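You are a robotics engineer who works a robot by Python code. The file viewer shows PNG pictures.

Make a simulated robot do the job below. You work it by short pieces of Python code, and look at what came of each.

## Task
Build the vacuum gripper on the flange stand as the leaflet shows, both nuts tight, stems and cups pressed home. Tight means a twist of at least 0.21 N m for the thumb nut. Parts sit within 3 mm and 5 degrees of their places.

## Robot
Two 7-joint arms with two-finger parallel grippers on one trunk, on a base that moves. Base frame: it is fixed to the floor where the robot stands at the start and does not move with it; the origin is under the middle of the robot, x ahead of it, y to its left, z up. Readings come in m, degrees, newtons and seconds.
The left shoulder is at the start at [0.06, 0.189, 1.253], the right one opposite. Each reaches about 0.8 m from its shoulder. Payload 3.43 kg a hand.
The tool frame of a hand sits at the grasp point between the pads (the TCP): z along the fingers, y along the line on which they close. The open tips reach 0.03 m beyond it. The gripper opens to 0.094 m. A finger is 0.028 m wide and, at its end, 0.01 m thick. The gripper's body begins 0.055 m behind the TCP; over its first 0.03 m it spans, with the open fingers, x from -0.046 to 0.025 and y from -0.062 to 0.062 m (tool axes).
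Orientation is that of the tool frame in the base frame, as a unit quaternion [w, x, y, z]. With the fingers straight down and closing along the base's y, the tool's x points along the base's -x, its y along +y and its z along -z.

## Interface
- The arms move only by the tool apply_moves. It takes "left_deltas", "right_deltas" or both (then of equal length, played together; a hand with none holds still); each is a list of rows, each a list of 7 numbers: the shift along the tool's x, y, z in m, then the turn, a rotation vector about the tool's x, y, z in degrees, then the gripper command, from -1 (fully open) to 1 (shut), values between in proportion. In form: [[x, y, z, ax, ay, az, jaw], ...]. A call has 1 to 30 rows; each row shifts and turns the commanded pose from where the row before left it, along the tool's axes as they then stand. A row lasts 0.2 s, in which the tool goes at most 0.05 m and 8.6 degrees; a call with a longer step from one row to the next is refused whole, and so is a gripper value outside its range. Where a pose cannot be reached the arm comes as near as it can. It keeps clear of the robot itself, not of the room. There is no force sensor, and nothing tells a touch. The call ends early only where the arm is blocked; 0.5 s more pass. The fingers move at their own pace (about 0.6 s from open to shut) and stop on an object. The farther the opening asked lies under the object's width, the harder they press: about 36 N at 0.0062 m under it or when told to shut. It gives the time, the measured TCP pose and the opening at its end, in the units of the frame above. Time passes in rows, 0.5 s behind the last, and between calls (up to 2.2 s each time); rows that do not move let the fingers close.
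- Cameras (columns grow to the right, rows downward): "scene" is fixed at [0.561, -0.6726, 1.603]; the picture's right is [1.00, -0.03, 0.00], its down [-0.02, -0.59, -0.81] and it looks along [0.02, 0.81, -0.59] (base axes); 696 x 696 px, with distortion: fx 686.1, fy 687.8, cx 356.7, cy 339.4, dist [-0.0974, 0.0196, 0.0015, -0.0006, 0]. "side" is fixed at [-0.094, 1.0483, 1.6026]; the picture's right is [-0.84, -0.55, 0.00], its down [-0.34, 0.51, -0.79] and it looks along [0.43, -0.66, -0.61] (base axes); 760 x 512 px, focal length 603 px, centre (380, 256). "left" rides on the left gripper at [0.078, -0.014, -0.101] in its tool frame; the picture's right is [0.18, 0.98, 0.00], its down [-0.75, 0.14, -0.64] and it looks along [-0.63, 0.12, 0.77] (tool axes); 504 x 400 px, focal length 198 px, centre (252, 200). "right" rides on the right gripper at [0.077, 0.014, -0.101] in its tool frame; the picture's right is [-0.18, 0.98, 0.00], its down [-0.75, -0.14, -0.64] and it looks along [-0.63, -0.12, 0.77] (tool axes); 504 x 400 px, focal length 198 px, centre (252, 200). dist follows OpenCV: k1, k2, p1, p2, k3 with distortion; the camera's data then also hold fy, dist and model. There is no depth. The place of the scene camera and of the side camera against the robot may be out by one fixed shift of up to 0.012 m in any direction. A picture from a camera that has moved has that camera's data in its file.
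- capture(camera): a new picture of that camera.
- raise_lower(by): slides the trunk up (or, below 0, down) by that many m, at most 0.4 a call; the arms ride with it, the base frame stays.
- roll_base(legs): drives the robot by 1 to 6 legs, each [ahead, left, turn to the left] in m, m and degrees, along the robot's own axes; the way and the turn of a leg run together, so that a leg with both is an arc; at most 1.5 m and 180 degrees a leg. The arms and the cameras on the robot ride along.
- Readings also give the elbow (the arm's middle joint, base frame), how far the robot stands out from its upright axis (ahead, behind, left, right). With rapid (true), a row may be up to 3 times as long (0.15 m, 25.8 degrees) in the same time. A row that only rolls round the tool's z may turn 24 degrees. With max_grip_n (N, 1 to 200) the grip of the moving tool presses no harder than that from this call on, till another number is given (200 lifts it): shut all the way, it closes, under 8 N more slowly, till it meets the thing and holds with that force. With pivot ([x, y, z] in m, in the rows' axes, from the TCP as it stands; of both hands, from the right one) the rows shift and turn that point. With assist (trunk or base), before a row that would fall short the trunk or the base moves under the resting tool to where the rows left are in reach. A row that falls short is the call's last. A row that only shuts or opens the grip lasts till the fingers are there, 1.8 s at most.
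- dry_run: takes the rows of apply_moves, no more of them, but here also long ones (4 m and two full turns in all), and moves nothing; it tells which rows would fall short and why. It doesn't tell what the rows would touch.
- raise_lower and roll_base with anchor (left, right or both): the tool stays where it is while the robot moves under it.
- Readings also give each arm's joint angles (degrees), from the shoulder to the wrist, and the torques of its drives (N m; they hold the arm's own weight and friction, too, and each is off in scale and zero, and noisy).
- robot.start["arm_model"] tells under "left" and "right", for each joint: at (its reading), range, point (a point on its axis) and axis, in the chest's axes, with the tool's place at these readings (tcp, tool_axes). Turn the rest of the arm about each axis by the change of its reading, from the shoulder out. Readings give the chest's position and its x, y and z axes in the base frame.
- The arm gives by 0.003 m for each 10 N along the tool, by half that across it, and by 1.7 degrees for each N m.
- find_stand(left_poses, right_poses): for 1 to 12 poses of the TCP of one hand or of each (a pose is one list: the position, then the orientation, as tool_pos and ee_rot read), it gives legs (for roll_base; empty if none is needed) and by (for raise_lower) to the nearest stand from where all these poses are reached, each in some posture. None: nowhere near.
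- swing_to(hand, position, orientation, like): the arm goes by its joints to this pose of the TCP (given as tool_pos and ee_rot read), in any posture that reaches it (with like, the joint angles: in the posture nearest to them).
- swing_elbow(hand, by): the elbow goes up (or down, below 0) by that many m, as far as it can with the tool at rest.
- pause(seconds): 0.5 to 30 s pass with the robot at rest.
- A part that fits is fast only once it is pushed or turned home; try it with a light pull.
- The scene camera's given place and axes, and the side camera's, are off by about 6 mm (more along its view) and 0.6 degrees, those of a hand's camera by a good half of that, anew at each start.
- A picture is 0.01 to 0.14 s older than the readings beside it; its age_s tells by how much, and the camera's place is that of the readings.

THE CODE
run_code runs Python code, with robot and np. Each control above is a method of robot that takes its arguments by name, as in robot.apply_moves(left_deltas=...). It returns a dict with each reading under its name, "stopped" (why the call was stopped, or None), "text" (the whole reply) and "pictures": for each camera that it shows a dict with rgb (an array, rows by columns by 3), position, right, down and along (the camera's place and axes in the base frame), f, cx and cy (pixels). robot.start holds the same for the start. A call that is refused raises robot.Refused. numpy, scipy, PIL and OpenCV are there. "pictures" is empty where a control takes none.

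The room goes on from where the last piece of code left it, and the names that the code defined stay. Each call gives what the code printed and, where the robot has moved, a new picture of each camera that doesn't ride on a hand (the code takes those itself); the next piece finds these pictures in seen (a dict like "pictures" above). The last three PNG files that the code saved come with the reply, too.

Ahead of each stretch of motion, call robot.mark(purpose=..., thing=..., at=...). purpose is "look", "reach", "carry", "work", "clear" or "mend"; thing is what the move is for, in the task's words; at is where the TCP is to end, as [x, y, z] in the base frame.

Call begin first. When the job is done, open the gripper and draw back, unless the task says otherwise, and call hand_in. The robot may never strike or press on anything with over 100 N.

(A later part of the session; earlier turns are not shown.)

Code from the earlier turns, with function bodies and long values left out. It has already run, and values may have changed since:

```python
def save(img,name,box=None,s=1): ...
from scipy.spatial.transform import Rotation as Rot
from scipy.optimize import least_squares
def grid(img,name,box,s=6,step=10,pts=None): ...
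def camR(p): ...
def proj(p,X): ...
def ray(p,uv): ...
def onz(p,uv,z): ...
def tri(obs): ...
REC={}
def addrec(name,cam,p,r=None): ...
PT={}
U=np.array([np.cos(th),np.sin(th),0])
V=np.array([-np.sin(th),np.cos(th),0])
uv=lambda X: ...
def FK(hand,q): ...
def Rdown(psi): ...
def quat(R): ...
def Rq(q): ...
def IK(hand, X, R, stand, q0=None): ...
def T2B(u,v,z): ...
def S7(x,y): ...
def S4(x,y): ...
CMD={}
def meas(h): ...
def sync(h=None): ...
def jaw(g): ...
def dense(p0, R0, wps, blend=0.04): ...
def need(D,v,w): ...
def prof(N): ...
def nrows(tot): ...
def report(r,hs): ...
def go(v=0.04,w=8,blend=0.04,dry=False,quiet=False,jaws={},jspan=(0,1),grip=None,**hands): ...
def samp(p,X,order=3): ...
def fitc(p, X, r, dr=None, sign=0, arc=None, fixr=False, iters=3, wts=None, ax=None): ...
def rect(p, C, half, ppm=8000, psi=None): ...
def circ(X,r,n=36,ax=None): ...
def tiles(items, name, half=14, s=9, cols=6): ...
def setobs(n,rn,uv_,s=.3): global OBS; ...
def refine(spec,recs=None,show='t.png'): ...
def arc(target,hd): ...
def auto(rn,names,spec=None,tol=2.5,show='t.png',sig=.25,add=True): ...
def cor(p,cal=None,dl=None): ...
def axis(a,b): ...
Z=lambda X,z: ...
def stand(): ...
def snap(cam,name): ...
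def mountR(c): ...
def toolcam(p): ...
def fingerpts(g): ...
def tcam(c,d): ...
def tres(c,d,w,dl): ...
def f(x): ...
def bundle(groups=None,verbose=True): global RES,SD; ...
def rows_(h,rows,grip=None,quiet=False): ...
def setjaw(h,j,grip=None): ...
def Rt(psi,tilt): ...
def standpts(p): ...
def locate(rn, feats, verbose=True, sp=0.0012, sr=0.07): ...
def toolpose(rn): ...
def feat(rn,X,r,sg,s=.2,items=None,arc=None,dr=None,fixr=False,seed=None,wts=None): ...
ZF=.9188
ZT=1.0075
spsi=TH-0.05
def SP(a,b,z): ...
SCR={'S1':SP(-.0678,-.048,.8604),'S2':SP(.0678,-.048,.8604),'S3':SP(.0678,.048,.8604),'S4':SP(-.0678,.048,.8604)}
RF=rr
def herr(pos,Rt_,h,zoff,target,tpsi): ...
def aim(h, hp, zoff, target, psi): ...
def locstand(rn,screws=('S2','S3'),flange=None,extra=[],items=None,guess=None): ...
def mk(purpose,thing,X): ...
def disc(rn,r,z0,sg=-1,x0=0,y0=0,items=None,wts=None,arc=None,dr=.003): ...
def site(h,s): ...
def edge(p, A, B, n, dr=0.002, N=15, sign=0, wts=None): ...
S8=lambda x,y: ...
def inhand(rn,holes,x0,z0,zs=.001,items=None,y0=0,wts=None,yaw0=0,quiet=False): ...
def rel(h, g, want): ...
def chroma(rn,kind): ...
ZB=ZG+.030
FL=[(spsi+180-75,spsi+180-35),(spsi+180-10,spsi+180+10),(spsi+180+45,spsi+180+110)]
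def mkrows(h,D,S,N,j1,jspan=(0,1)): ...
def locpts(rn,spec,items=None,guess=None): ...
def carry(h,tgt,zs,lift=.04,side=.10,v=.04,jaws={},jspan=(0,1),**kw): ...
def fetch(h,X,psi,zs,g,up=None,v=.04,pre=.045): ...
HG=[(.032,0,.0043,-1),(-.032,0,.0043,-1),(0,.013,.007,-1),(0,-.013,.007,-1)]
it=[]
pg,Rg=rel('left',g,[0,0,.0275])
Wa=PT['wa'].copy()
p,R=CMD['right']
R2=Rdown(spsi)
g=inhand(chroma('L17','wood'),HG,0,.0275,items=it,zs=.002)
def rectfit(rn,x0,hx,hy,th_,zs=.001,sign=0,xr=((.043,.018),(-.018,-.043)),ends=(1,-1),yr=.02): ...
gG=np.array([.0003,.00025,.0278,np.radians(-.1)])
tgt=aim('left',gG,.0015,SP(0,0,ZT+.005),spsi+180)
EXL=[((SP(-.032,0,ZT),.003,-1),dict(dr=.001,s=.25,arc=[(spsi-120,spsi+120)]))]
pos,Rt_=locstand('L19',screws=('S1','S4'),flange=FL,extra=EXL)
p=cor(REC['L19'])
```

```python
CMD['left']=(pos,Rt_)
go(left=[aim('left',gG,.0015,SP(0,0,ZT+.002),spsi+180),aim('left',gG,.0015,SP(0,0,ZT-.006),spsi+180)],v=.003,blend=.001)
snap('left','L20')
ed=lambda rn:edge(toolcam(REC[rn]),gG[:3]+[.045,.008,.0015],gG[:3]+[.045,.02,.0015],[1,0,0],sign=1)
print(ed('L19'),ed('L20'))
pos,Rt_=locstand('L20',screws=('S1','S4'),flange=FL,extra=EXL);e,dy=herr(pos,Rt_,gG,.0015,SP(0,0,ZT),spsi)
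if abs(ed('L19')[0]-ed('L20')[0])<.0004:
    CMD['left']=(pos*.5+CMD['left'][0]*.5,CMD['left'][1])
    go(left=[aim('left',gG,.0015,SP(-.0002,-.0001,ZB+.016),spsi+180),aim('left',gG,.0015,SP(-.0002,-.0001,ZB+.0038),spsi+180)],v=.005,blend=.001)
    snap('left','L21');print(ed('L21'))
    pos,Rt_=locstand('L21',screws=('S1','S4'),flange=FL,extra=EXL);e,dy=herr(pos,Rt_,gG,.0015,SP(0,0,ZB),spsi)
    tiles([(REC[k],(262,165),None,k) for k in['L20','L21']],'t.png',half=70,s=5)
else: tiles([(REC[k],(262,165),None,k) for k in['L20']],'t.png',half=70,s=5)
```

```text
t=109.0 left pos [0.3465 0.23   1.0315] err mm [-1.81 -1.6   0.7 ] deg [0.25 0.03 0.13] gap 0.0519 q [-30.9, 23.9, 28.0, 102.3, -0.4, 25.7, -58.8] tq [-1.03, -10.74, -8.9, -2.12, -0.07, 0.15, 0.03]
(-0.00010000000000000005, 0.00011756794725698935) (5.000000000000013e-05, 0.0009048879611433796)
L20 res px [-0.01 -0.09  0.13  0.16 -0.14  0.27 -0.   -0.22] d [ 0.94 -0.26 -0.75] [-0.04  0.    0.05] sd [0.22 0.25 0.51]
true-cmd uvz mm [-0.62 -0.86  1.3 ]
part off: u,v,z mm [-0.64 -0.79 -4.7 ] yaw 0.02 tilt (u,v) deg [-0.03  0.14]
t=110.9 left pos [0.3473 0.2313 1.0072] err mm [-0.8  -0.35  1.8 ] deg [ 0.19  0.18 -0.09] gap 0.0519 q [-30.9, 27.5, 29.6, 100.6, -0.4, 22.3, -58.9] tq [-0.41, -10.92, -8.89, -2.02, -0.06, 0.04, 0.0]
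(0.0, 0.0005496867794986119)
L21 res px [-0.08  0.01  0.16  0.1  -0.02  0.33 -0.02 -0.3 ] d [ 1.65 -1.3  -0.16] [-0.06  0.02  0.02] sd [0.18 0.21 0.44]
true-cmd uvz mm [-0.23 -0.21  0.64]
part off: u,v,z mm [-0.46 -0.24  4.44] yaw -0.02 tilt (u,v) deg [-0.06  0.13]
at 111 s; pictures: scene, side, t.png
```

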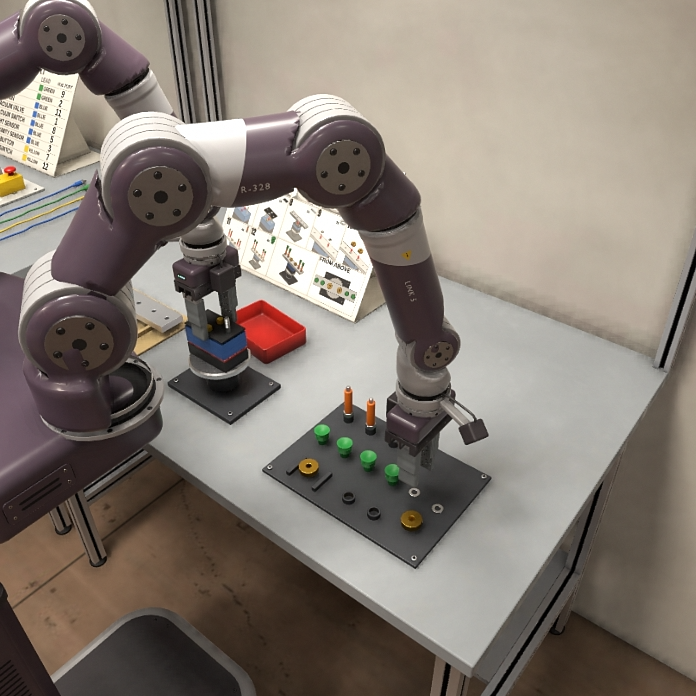

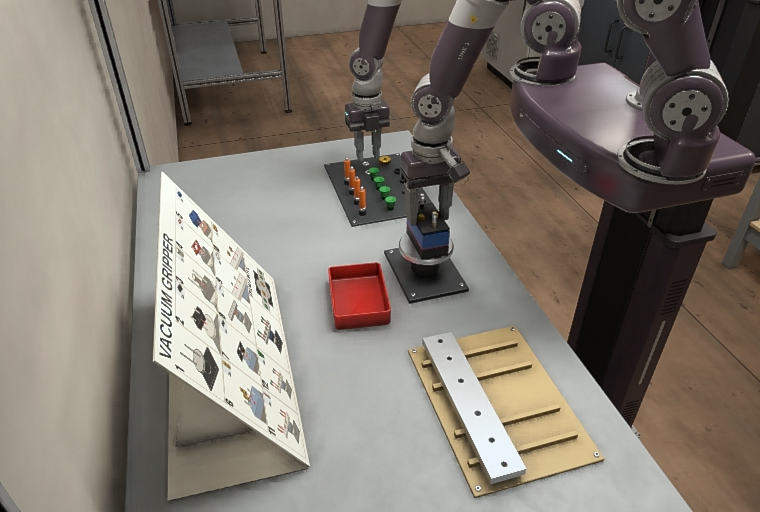

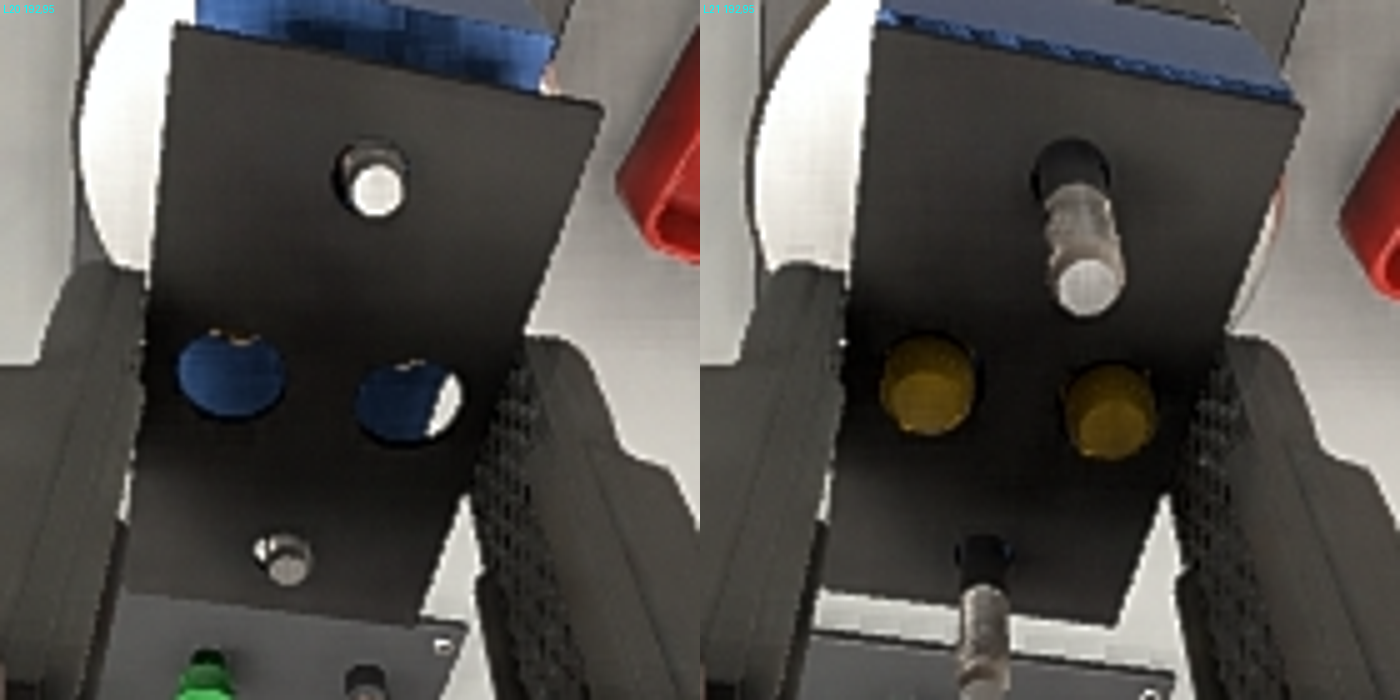

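```python
CMD['left']=(pos,CMD['left'][1])
mk('clear','black gasket',Z(pos,1.06))
rows_('left',[[0,0,.0012,0,0,0,1],[0,0,0,0,0,0,1],[0,0,0,0,0,0,jaw(.07)],[0,0,0,0,0,0,jaw(.07)]],grip=200)
snap('left','L22')
pos,Rt_=locstand('L22',screws=('S1','S4'),flange=FL,extra=EXL)
g2=rectfit('L22',[0,0,.031,0],.045,.026,.0015,zs=.003,xr=((.043,.03),(.03,.018)));e,dy=herr(pos,Rt_,g2,.0015,SP(0,0,ZB),spsi)
save(REC['L22'],'c.png',(170,70,340,240),5)
sd=cor(REC['side0']);hs=[]
for q in [(282,644),(317,713),(363,802),(430,932),(487,1039),(537,1136)]:
    X,rr,e=fitc(sd,onz(sd,S4(*q),PT['barhole'][2]),.004,sign=1);hs.append(X);print(uv(X),rr)
hs=np.array(hs);Bar=hs.mean(0);d=hs[5]-hs[0];barpsi=np.degrees(np.arctan2(d[1],d[0]));print(uv(Bar),barpsi)
mk('reach','bar',Z(Bar,.897))
fetch('left',Z(Bar,.935),barpsi,1.06,.07)
snap('left','L23');save(REC['L23'],'a.png',s=2)
```

```text
t=112.0 left pos [0.347  0.2294 1.0033] err mm [-0.78 -2.24 -1.54] deg [ 0.22  0.28 -0.09] gap 0.0703 q [-31.0, 27.7, 29.6, 100.4, -0.5, 22.3, -58.7] tq [-0.48, -11.02, -8.76, -2.0, -0.03, 0.07, 0.0]
L22 res px [-0.24  0.11  0.25  0.06  0.11  0.28 -0.04 -0.37] d [ 0.75 -1.53 -0.25] [-0.08  0.03 -0.01] sd [0.18 0.22 0.47]
true-cmd uvz mm [ 0.71 -0.46 -0.43]
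L22 rect mm [ 0.39  0.86 29.88] yaw -0.3 bias -0.07 res [-0.1 -0.5 -0.5 -0.2  0.1  0.3  0.5  0.2]
part off: u,v,z mm [ 0.07 -0.16  0.73] yaw 0.15 tilt (u,v) deg [-0.23 -0.01]
[-0.0881  0.4499  0.8775] 0.004094718055925029
[-0.1282  0.4501  0.8775] 0.003907452426557788
[-0.176   0.45    0.8775] 0.00441647490021722
[-0.2396  0.45    0.8775] 0.004682405699500291
[-0.2874  0.4498  0.8775] 0.0041814833626547775
[-0.3274  0.45    0.8775] 0.00406649597549857
[-0.2078  0.45    0.8775] 140.4863421960446
t=115.4 left pos [0.1226 0.4787 0.9342] err mm [-3.22 -0.7  -0.8 ] deg [-0.11  0.04 -0.22] gap 0.0703 q [21.9, 41.3, 30.9, 89.0, 0.2, 18.8, -112.4] tq [-0.89, -12.73, -8.73, -1.6, -0.12, 0.01, 0.04]
at 115 s; pictures: scene, side, c.png, a.png
```

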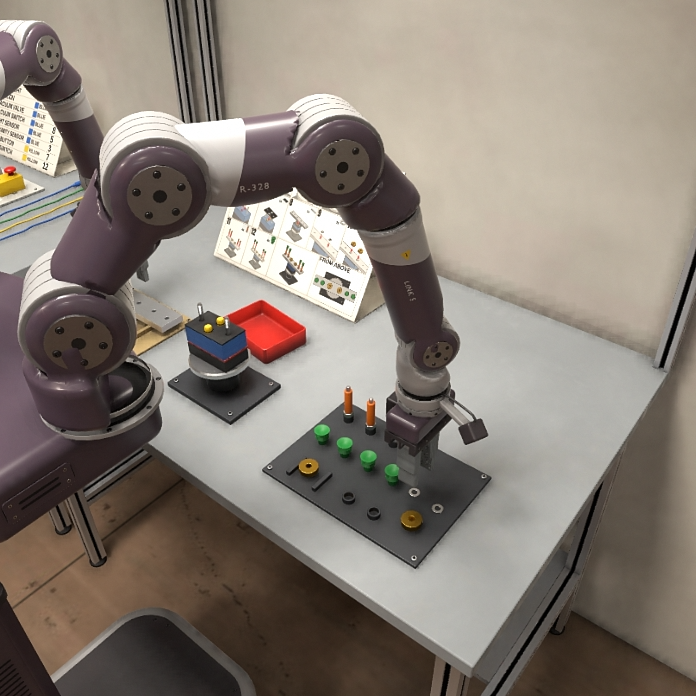

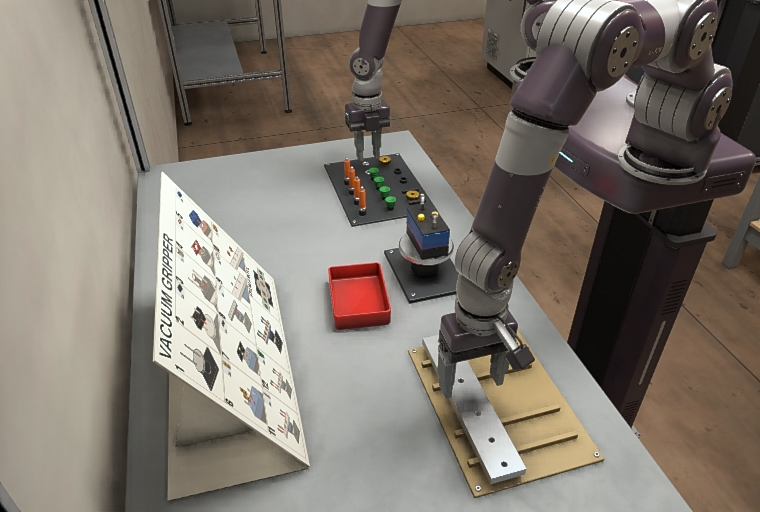

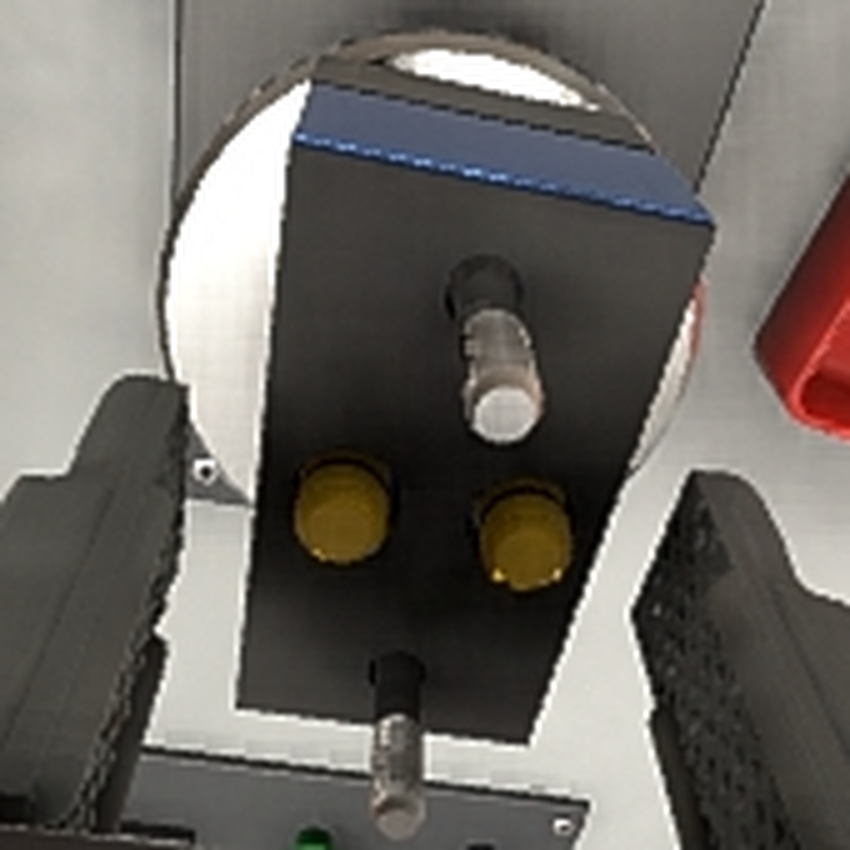

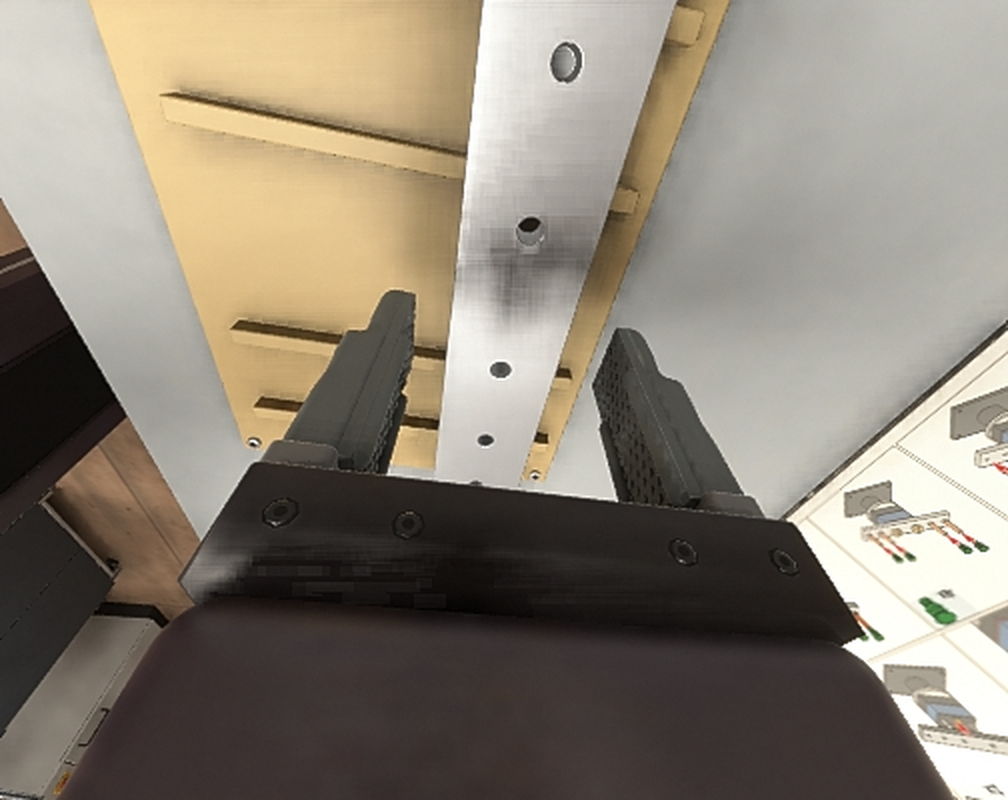

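```python
HBar=[(.08,0,.0043,1),(.032,0,.0046,0),(-.032,0,.0046,1),(-.08,0,.0043,1)]
it=[];g=inhand('L23',HBar,0,.0575,zs=.002,items=it)
# thickness from the earlier slanted views
p=cor(REC['L16']);Xe=fitc(p,Z(hs[5],.8775),.0043,dr=.004,sign=1)[0];Xe=fitc(p,Xe,.0043,sign=1)[0];print(uv(Xe))
for t_ in(.011,.012,.013,.014,.015): print(t_,edge(p,Xe+T2B(.0,-.026,-t_),Xe+T2B(.02,-.026,-t_),-V,dr=.003))
print('top',edge(p,Xe+T2B(.0,-.026,0),Xe+T2B(.02,-.026,0),-V,dr=.003),edge(p,Xe+T2B(.0,.026,0),Xe+T2B(.02,.026,0),V,dr=.003))
pg,Rg=rel('left',g,[0,0,.0208])
go(left=[(pg+[0,0,.015],Rg),(pg,Rg)],v=.014,blend=.008)
snap('left','L24');g=inhand('L24',HBar[:3],0,.0208,zs=.002,items=it)
tiles(it,'t.png',half=18,s=6,cols=7)
if np.abs(g[:3]-[0,0,.0208]).max()<.002:
    setjaw('left',1,grip=200);snap('left','L25');gB=inhand('L25',HBar[:3],0,.0208,zs=.002)
    save(REC['L25'],'a.png',(150,0,360,260),4)
```

```text
L23 in hand mm [ 0.01  1.43 58.19] yaw -0.21 res px [-0.02  0.1   0.02 -0.42  0.05  0.1  -0.05  0.08]
[-0.3292  0.4489  0.8775]
0.011 (0.0009000000000000002, 0.00018055470085267787)
0.012 (0.00037500000000000033, 0.0001360147050873544)
0.013 (-0.00014999999999999996, 0.0001274754878398197)
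0.014 (-0.0005999999999999998, 0.00011113055385446431)
0.015 (-0.001125, 9.000000000000006e-05)
top (-0.00014999999999999996, 5.0990195135927834e-05) (-0.0003749999999999999, 0.0004877499359302879)
t=117.1 left pos [0.1247 0.4789 0.8965] err mm [-2.02 -1.6  -1.11] deg [-0.11  0.04  0.15] gap 0.0703 q [21.7, 47.5, 31.8, 84.7, 0.1, 16.0, -111.5] tq [-0.95, -13.1, -8.9, -1.25, -0.05, 0.04, 0.02]
L24 in hand mm [ 0.54 -0.01 19.93] yaw 0.35 res px [-0.05  0.07  0.11 -0.29 -0.06  0.19]
t=118.1 left pos [0.1246 0.4794 0.8967] err mm [-2.12 -1.1  -0.91] deg [-0.11  0.04  0.15] gap 0.052 q [21.7, 47.5, 31.7, 84.6, -0.1, 16.2, -111.4] tq [-0.83, -12.61, -8.86, -1.42, -0.13, 0.02, 0.08]
L25 in hand mm [ 0.45  0.18 20.15] yaw 0.19 res px [ 0.    0.07 -0.   -0.33  0.    0.2 ]
at 118 s; pictures: scene, side, t.png, a.png
```

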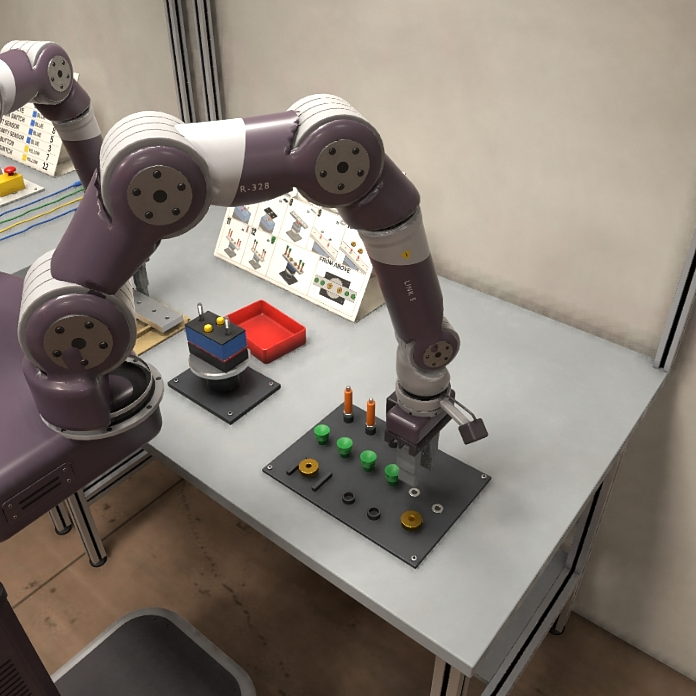

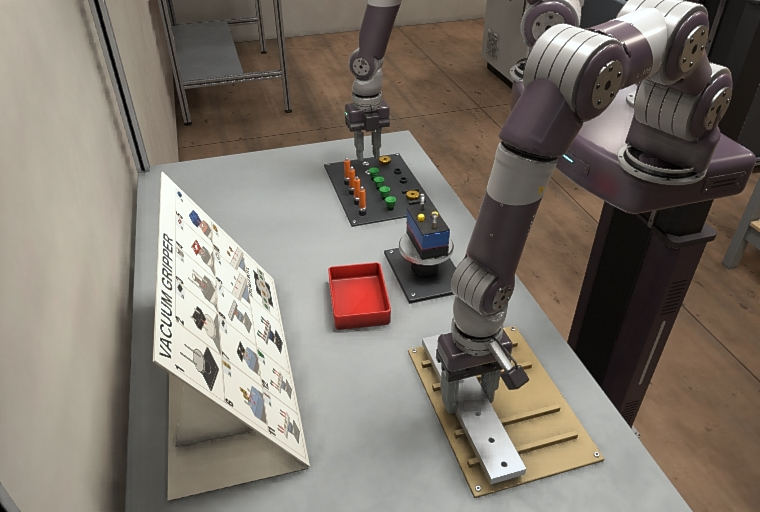

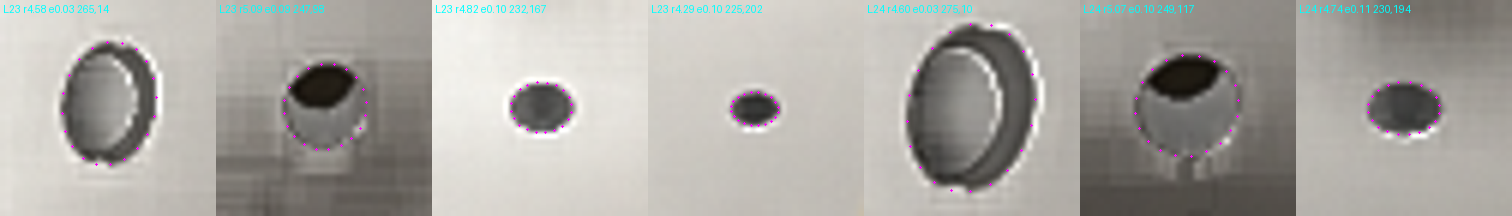

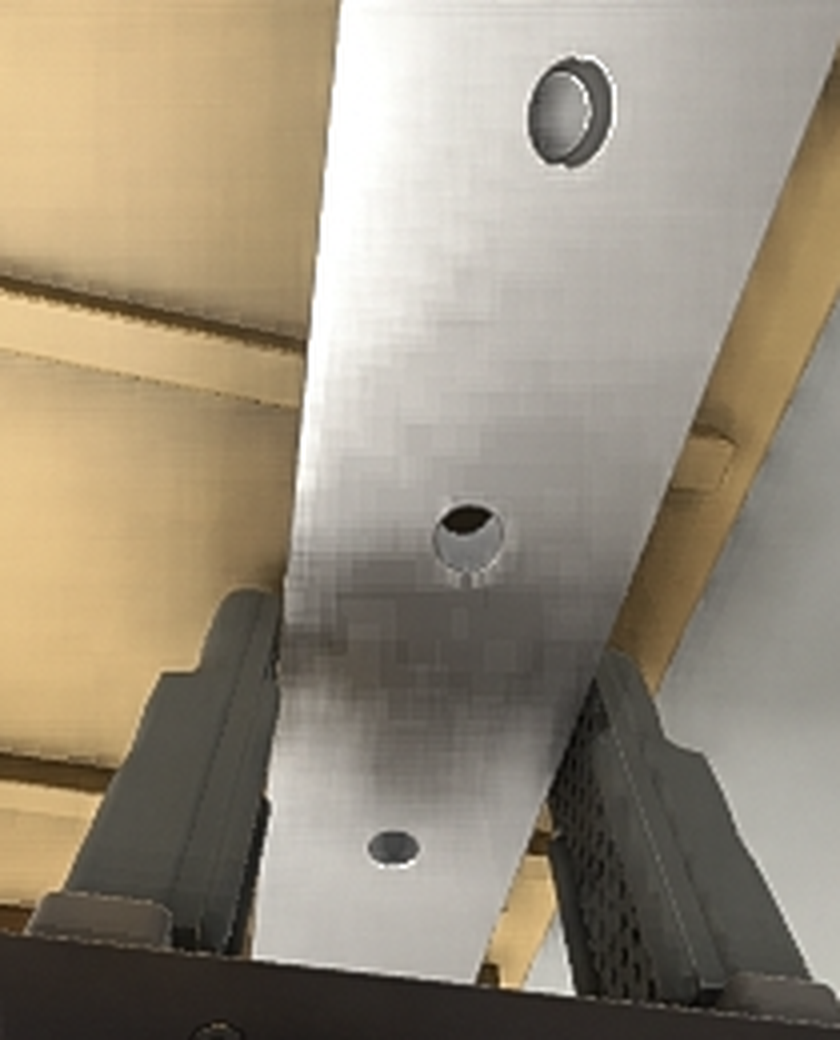

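```python
TB=.0135;gB=np.array([.00045,.0002,.0201,np.radians(.05)])
tgt=aim('left',gB,TB,SP(0,0,ZT+.005),spsi+180)
mk('carry','bar',Z(tgt[0],ZB+.0015+TB+.02))
carry('left',tgt,1.075,v=.03)
snap('left','L26')
it=[];g2=inhand('L26',[HBar[0],HBar[2]],0,.0201,zs=.001,items=it)
p=cor(REC['L26'])
grid(p,'a.png',(180,0,360,250),5,pts=standpts(p),step=20)
```

```text
t=122.2 left pos [0.3469 0.2307 1.0446] err mm [-1.56 -0.84 -1.5 ] deg [-0.11  0.04  0.34] gap 0.052 q [-30.8, 22.5, 28.6, 101.6, 0.2, 27.4, -59.0] tq [-0.54, -11.83, -10.55, -3.59, -0.12, -0.01, 0.03]
L26 in hand mm [ 0.48  0.21 20.34] yaw 0.12 res px [ 0.   -0.   -0.    0.01]
at 122 s; pictures: scene, side, a.png
```

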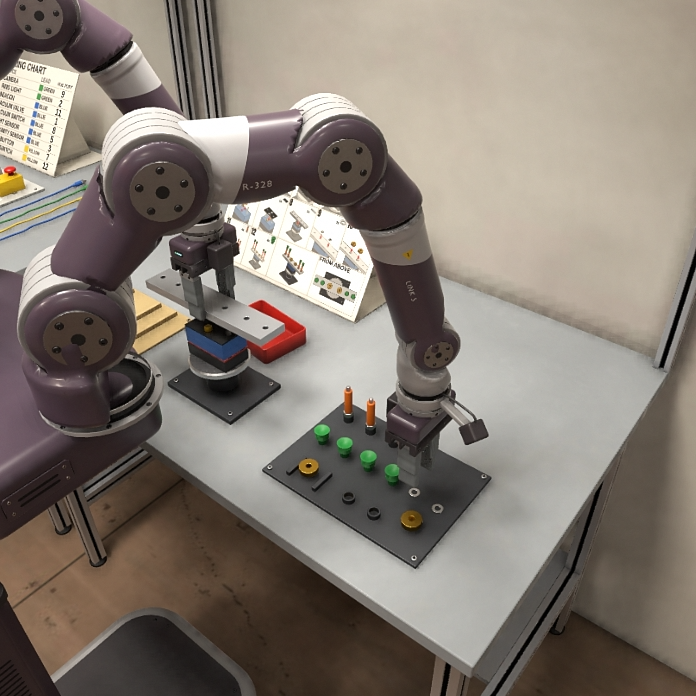

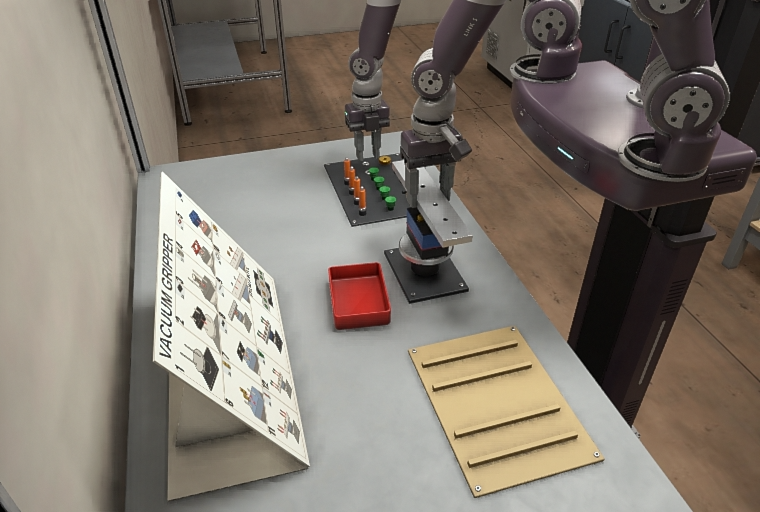

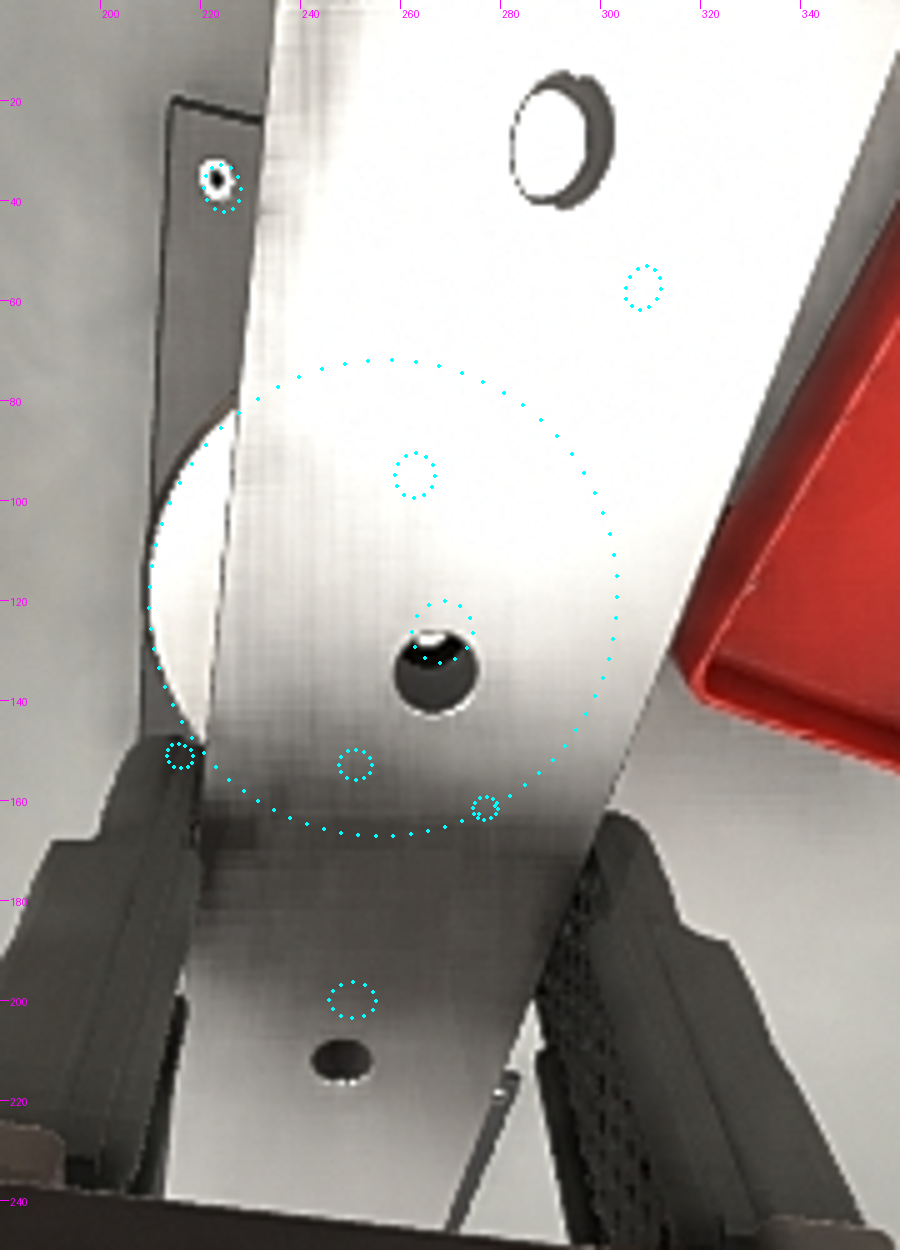

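```python
def locbar(rn,seed=None,items=None):
    fs=[feat(rn,SCR['S1'],.0034,-1,seed=seed,items=None)];locate(rn,fs,verbose=False)
    for k in range(2):
        it=[]
        fs=[feat(rn,SCR['S1'],.0034,-1,dr=.0015,items=it),feat(rn,SP(0,0,ZF),RF,-1,items=it,arc=[(spsi+180+52,spsi+180+112)],fixr=True,s=.4,dr=.002),
            feat(rn,SP(-.032,0,ZT),.003,-1,items=it,arc=[(spsi-45,spsi+45)],fixr=True,s=.35,dr=.001)]
        out=locate(rn,fs,verbose=k==1)
    if items is not None: items+=it
    print('true-cmd uvz mm',np.round(uv(out[0]-CMD['left'][0])*1000,2)); return out
it=[];pos,Rt_=locbar('L26',(223.3,35.7),it)
e,dy=herr(pos,Rt_,gB,TB,SP(0,0,ZT),spsi)
print(proj(cor(REC['L26']),SCR['S3']))
CMD['left']=(pos,Rt_)
go(left=[aim('left',gB,TB,SP(0,0,ZT+.0015),spsi+180)],v=.003)
snap('left','L27')
p=cor(REC['L26']);seed=proj(p,SCR['S1']+(pos-CMD['left'][0]))
pos,Rt_=locbar('L27',seed,it);e,dy=herr(pos,Rt_,gB,TB,SP(0,0,ZT),spsi)
tiles([it[0],it[2],it[3],it[5]],'t.png',half=12,s=14)
```

```text
L26 res px [ 0.05  0.01 -0.32  0.64  0.11 -0.21] d [1.47 1.06 0.75] [-0.04  0.01  0.01] sd [0.27 0.38 0.68]
true-cmd uvz mm [ 0.5  -0.02 -2.19]
part off: u,v,z mm [ 0.49 -0.15  2.81] yaw 0.23 tilt (u,v) deg [-0.02 -0.2 ]
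[276.3335 161.0412]
t=122.8 left pos [0.347  0.2319 1.0443] err mm [-1.46  0.36  1.7 ] deg [-0.01 -0.36 -0.13] gap 0.0519 q [-30.7, 22.4, 28.8, 101.7, 0.5, 26.7, -60.0] tq [-0.99, -12.26, -10.65, -3.09, -0.1, 0.17, 0.02]
L27 res px [ 0.1   0.03 -0.34  0.5   0.01 -0.24] d [1.03 0.42 1.28] [-0.04  0.01  0.02] sd [0.27 0.38 0.69]
true-cmd uvz mm [0.18 0.5  0.51]
part off: u,v,z mm [0.4  0.52 2.01] yaw -0.22 tilt (u,v) deg [0.38 0.03]
at 123 s; pictures: scene, side, t.png
```

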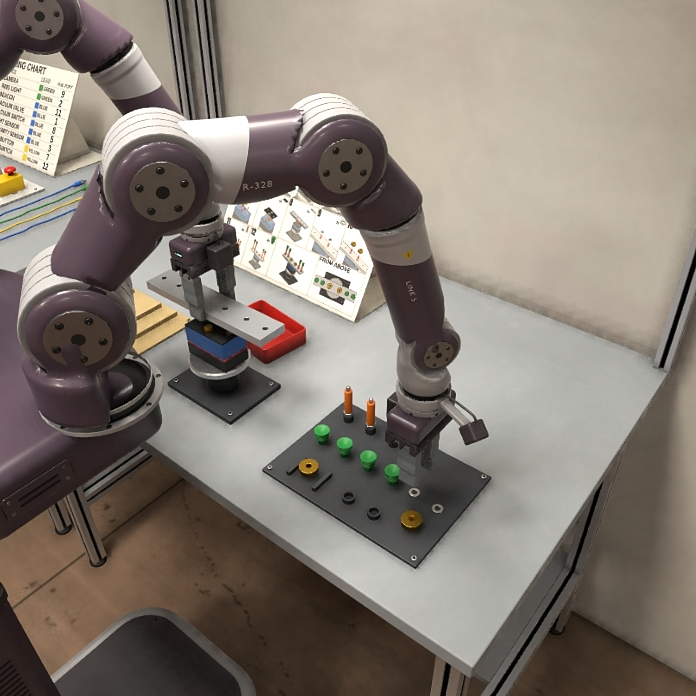

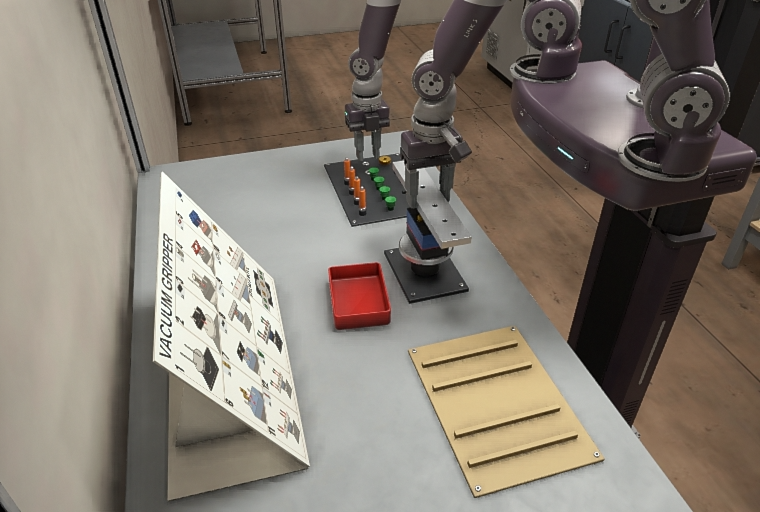

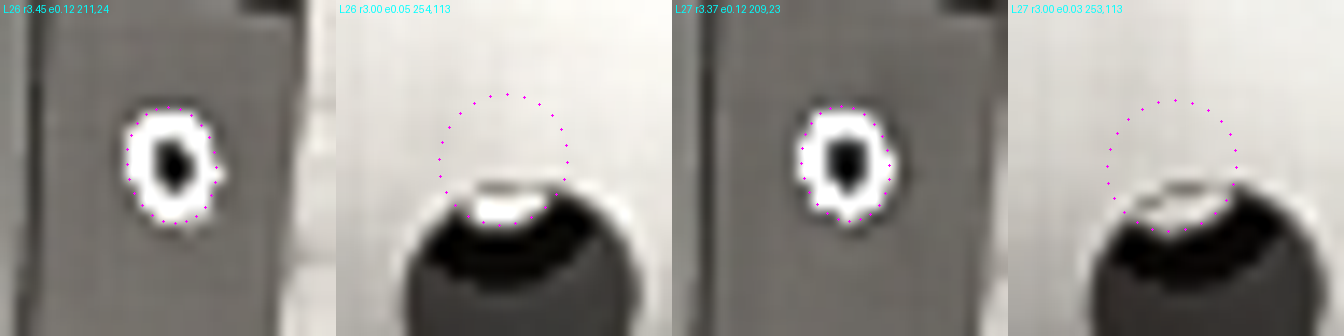

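```python
CMD['left']=(pos*.7+CMD['left'][0]*.3,CMD['left'][1])
go(left=[aim('left',gB,TB,SP(0,0,ZT-.008),spsi+180)],v=.003)
def seedS1(prev,ppos): return proj(cor(REC[prev]),SCR['S1']+(ppos-CMD['left'][0]))
snap('left','L28')
pos,Rt_=locbar('L28',seedS1('L27',pos));g2=inhand('L28',[HBar[0],HBar[2]],0,.0201,zs=.001);e,dy=herr(pos,Rt_,g2,TB,SP(0,0,ZT),spsi)
ZG2=ZB+.0015
if e[2]<-.006 and abs(g2[2]-gB[2])<.001:
    CMD['left']=(pos*.5+CMD['left'][0]*.5,CMD['left'][1])
    go(left=[aim('left',gB,TB,SP(-.0002,0,ZG2+.012),spsi+180),aim('left',gB,TB,SP(-.0002,0,ZG2+.003),spsi+180)],v=.004,blend=.001)
    snap('left','L29')
    pos,Rt_=locbar('L29',seedS1('L28',pos));e,dy=herr(pos,Rt_,gB,TB,SP(0,0,ZG2),spsi)
    g2=inhand('L29',[HBar[0],HBar[2]],0,.0201,zs=.001)
    tiles([(REC[k],(262,125),None,k) for k in['L28','L29']],'t.png',half=115,s=3)
```

```text
t=124.6 left pos [0.3471 0.2315 1.0341] err mm [-1.36 -0.04  1.  ] deg [-0.01 -0.36 -0.13] gap 0.0519 q [-30.6, 23.5, 29.5, 101.4, 0.6, 25.3, -60.1] tq [-0.58, -12.24, -10.39, -2.84, -0.03, 0.1, -0.04]
L28 res px [-0.08  0.06 -0.36  0.58  0.41 -0.38] d [ 1.79 -0.17  0.19] [-0.05 -0.01 -0.03] sd [0.28 0.37 0.64]
true-cmd uvz mm [-0.26 -0.17  0.34]
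L28 in hand mm [ 0.48  0.21 20.34] yaw 0.13 res px [ 0.   -0.   -0.    0.01]
part off: u,v,z mm [-0.12 -0.11 -7.9 ] yaw -0.33 tilt (u,v) deg [0.27 0.08]
t=126.6 left pos [0.349  0.2318 1.0112] err mm [0.69 0.13 0.8 ] deg [-0.01 -0.36 -0.13] gap 0.0519 q [-30.6, 26.5, 30.9, 100.0, 0.7, 22.3, -60.2] tq [0.1, -12.45, -9.76, -1.95, -0.12, 0.22, 0.03]
L29 res px [ 0.02  0.03 -0.59  0.58  0.24 -0.28] d [ 1.49 -0.42  0.42] [-0.04 -0.01 -0.01] sd [0.23 0.27 0.54]
true-cmd uvz mm [0.   0.16 0.53]
part off: u,v,z mm [-0.02  0.2   3.53] yaw -0.25 tilt (u,v) deg [0.31 0.07]
L29 in hand mm [ 0.46  0.18 20.  ] yaw 0.11 res px [-0.  0.  0. -0.]
at 127 s; pictures: scene, side, t.png
```

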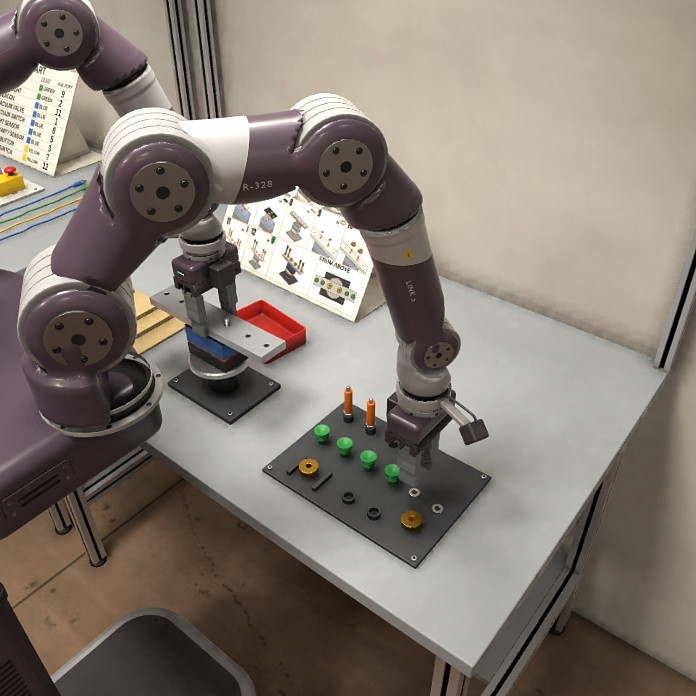

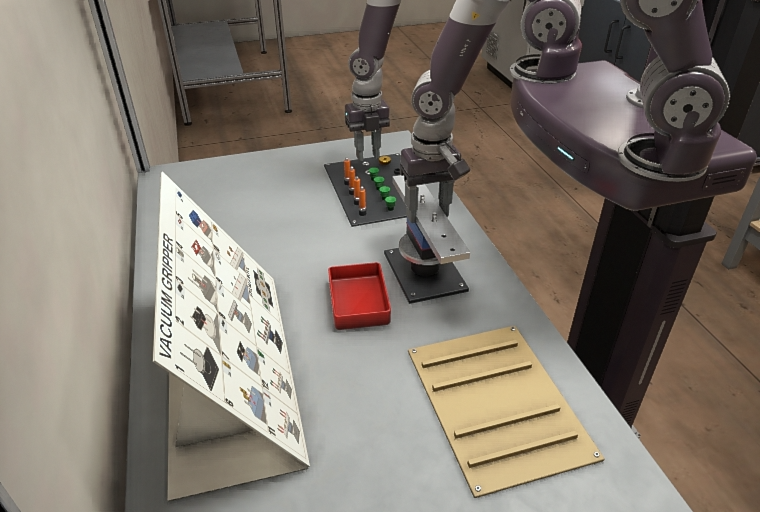

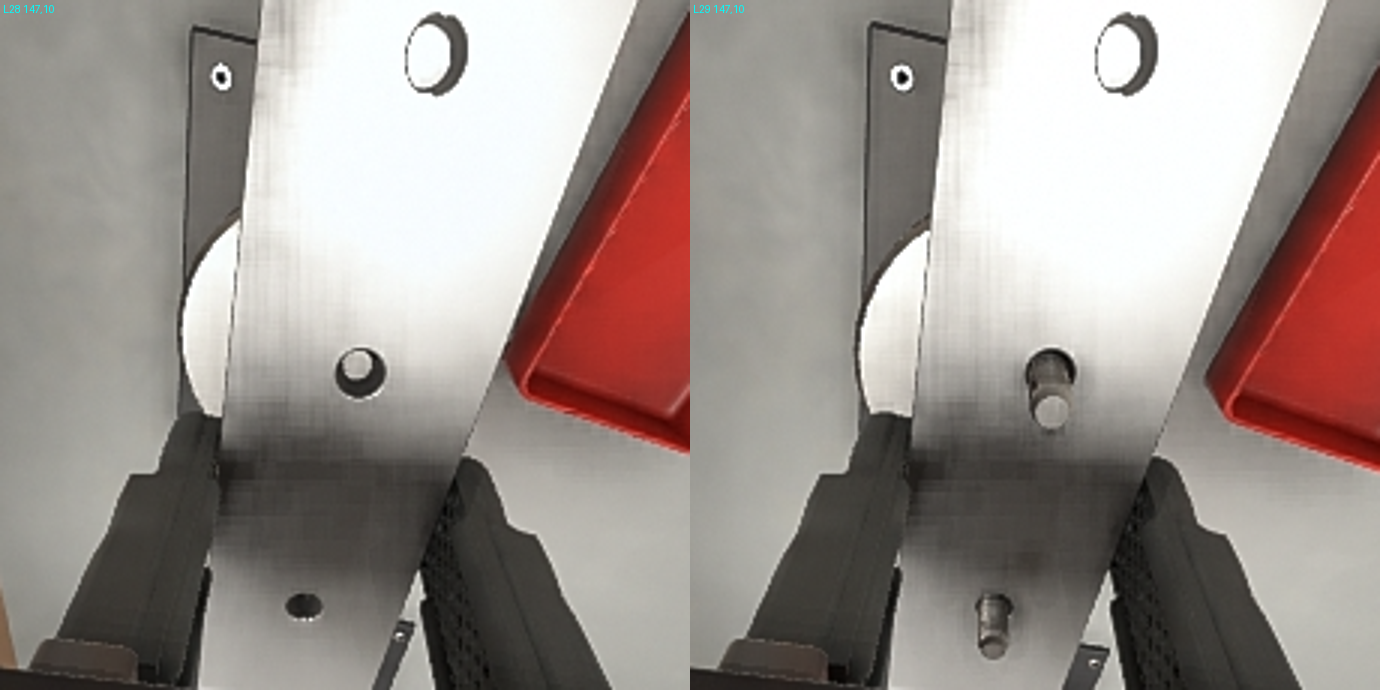

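```python
CMD['left']=(pos,CMD['left'][1])
go(left=[aim('left',gB,TB,SP(-.0002,0,ZG2-.0005),spsi+180)],v=.003)
snap('left','L30')
pos,Rt_=locbar('L30',seedS1('L29',pos));e,dy=herr(pos,Rt_,gB,TB,SP(0,0,ZG2),spsi)
mk('clear','bar',T2B(-.3,.3,1.08))
setjaw('left',jaw(.072))
snap('left','L31')
pos,Rt_=locbar('L31',seedS1('L30',pos));g2=inhand('L31',[HBar[0],HBar[2]],0,.0201,zs=.002);e,dy=herr(pos,Rt_,g2,TB,SP(0,0,ZG2),spsi)
print('bar top',uv(pos+Rt_@g2[:3]))
# washer hover picture of the right hand
snap('right','R36');it=[]
pr,Rr=locpts('R36',[('wa',.008,-1),('wb',.008,-1),('nutB',.0045,1),('M2',.0035,-1),('M3',.0035,-1)],items=it)
for n,c in zip(['wa','wb','nutB','M2','M3'],it): setobs(n,'R36',c[1],.2)
p=cor(REC['R36'])
for n in('wa','wb'): print(n,[(uv(a[0]),round(a[1]*1000,2)) for a in(fitc(p,PT[n],.008,sign=-1,dr=.001),fitc(p,PT[n],.0043,sign=1,dr=.001))])
tiles([(REC['R31'],it_[1],None,'') for it_ in [(0,(171,148)),(0,(151,92))]]+[(REC['R24'],(137,18),None,'')],'t.png',half=18,s=12)
grid(REC['R36'],'a.png',(225,70,350,215),8)
```

```text
t=127.2 left pos [0.3463 0.2322 1.0088] err mm [-2.01  0.53  1.9 ] deg [-0.08 -0.22 -0.13] gap 0.0519 q [-30.6, 26.9, 31.1, 99.7, 0.6, 22.0, -60.2] tq [-0.47, -10.68, -9.2, -1.93, -0.22, 0.22, -0.02]
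L30 res px [-0.09  0.07 -0.46  0.42  0.38 -0.3 ] d [ 0.68 -0.28  0.4 ] [-0.05 -0.03 -0.04] sd [0.24 0.27 0.53]
true-cmd uvz mm [0.09 0.17 1.23]
part off: u,v,z mm [0.03 0.19 0.73] yaw -0.2 tilt (u,v) deg [0.23 0.03]
t=128.0 left pos [0.3463 0.2309 1.0068] err mm [-2.01 -0.77 -0.1 ] deg [ 0.    0.   -0.13] gap 0.0719 q [-30.8, 27.3, 31.1, 99.5, 0.2, 22.0, -59.6] tq [-0.79, -11.05, -9.17, -1.77, 0.0, 0.03, -0.01]
L31 res px [-0.03  0.03 -0.36  0.65  0.25 -0.35] d [ 1.5  -1.35  0.14] [-0.04 -0.01 -0.02] sd [0.22 0.27 0.52]
true-cmd uvz mm [-0.05 -0.68 -0.31]
L31 in hand mm [ 0.47  0.78 18.34] yaw 0.11 res px [-0.    0.    0.   -0.01]
part off: u,v,z mm [-0.24 -0.11  0.95] yaw -0.27 tilt (u,v) deg [ 0.05 -0.  ]
bar top [0.121  0.4004 0.9882]
R36 res px [ 0.56  0.07  0.12 -0.44  1.56 -0.39 -0.64  1.74 -1.73  0.05] d [-0.74 -2.53  2.58] [-0.03 -0.24 -0.02] sd [0.48 0.31 0.49]
true-cmd uvz mm [ 1.17  0.45 -1.82]
wa [(array([0.5162, 0.404 , 0.8547]), np.float64(7.85)), (array([0.5165, 0.4038, 0.8547]), np.float64(4.19))]
wb [(array([0.5583, 0.3991, 0.8546]), np.float64(7.65)), (array([0.5583, 0.3992, 0.8546]), np.float64(4.34))]
at 128 s; pictures: scene, side, t.png, a.png
```

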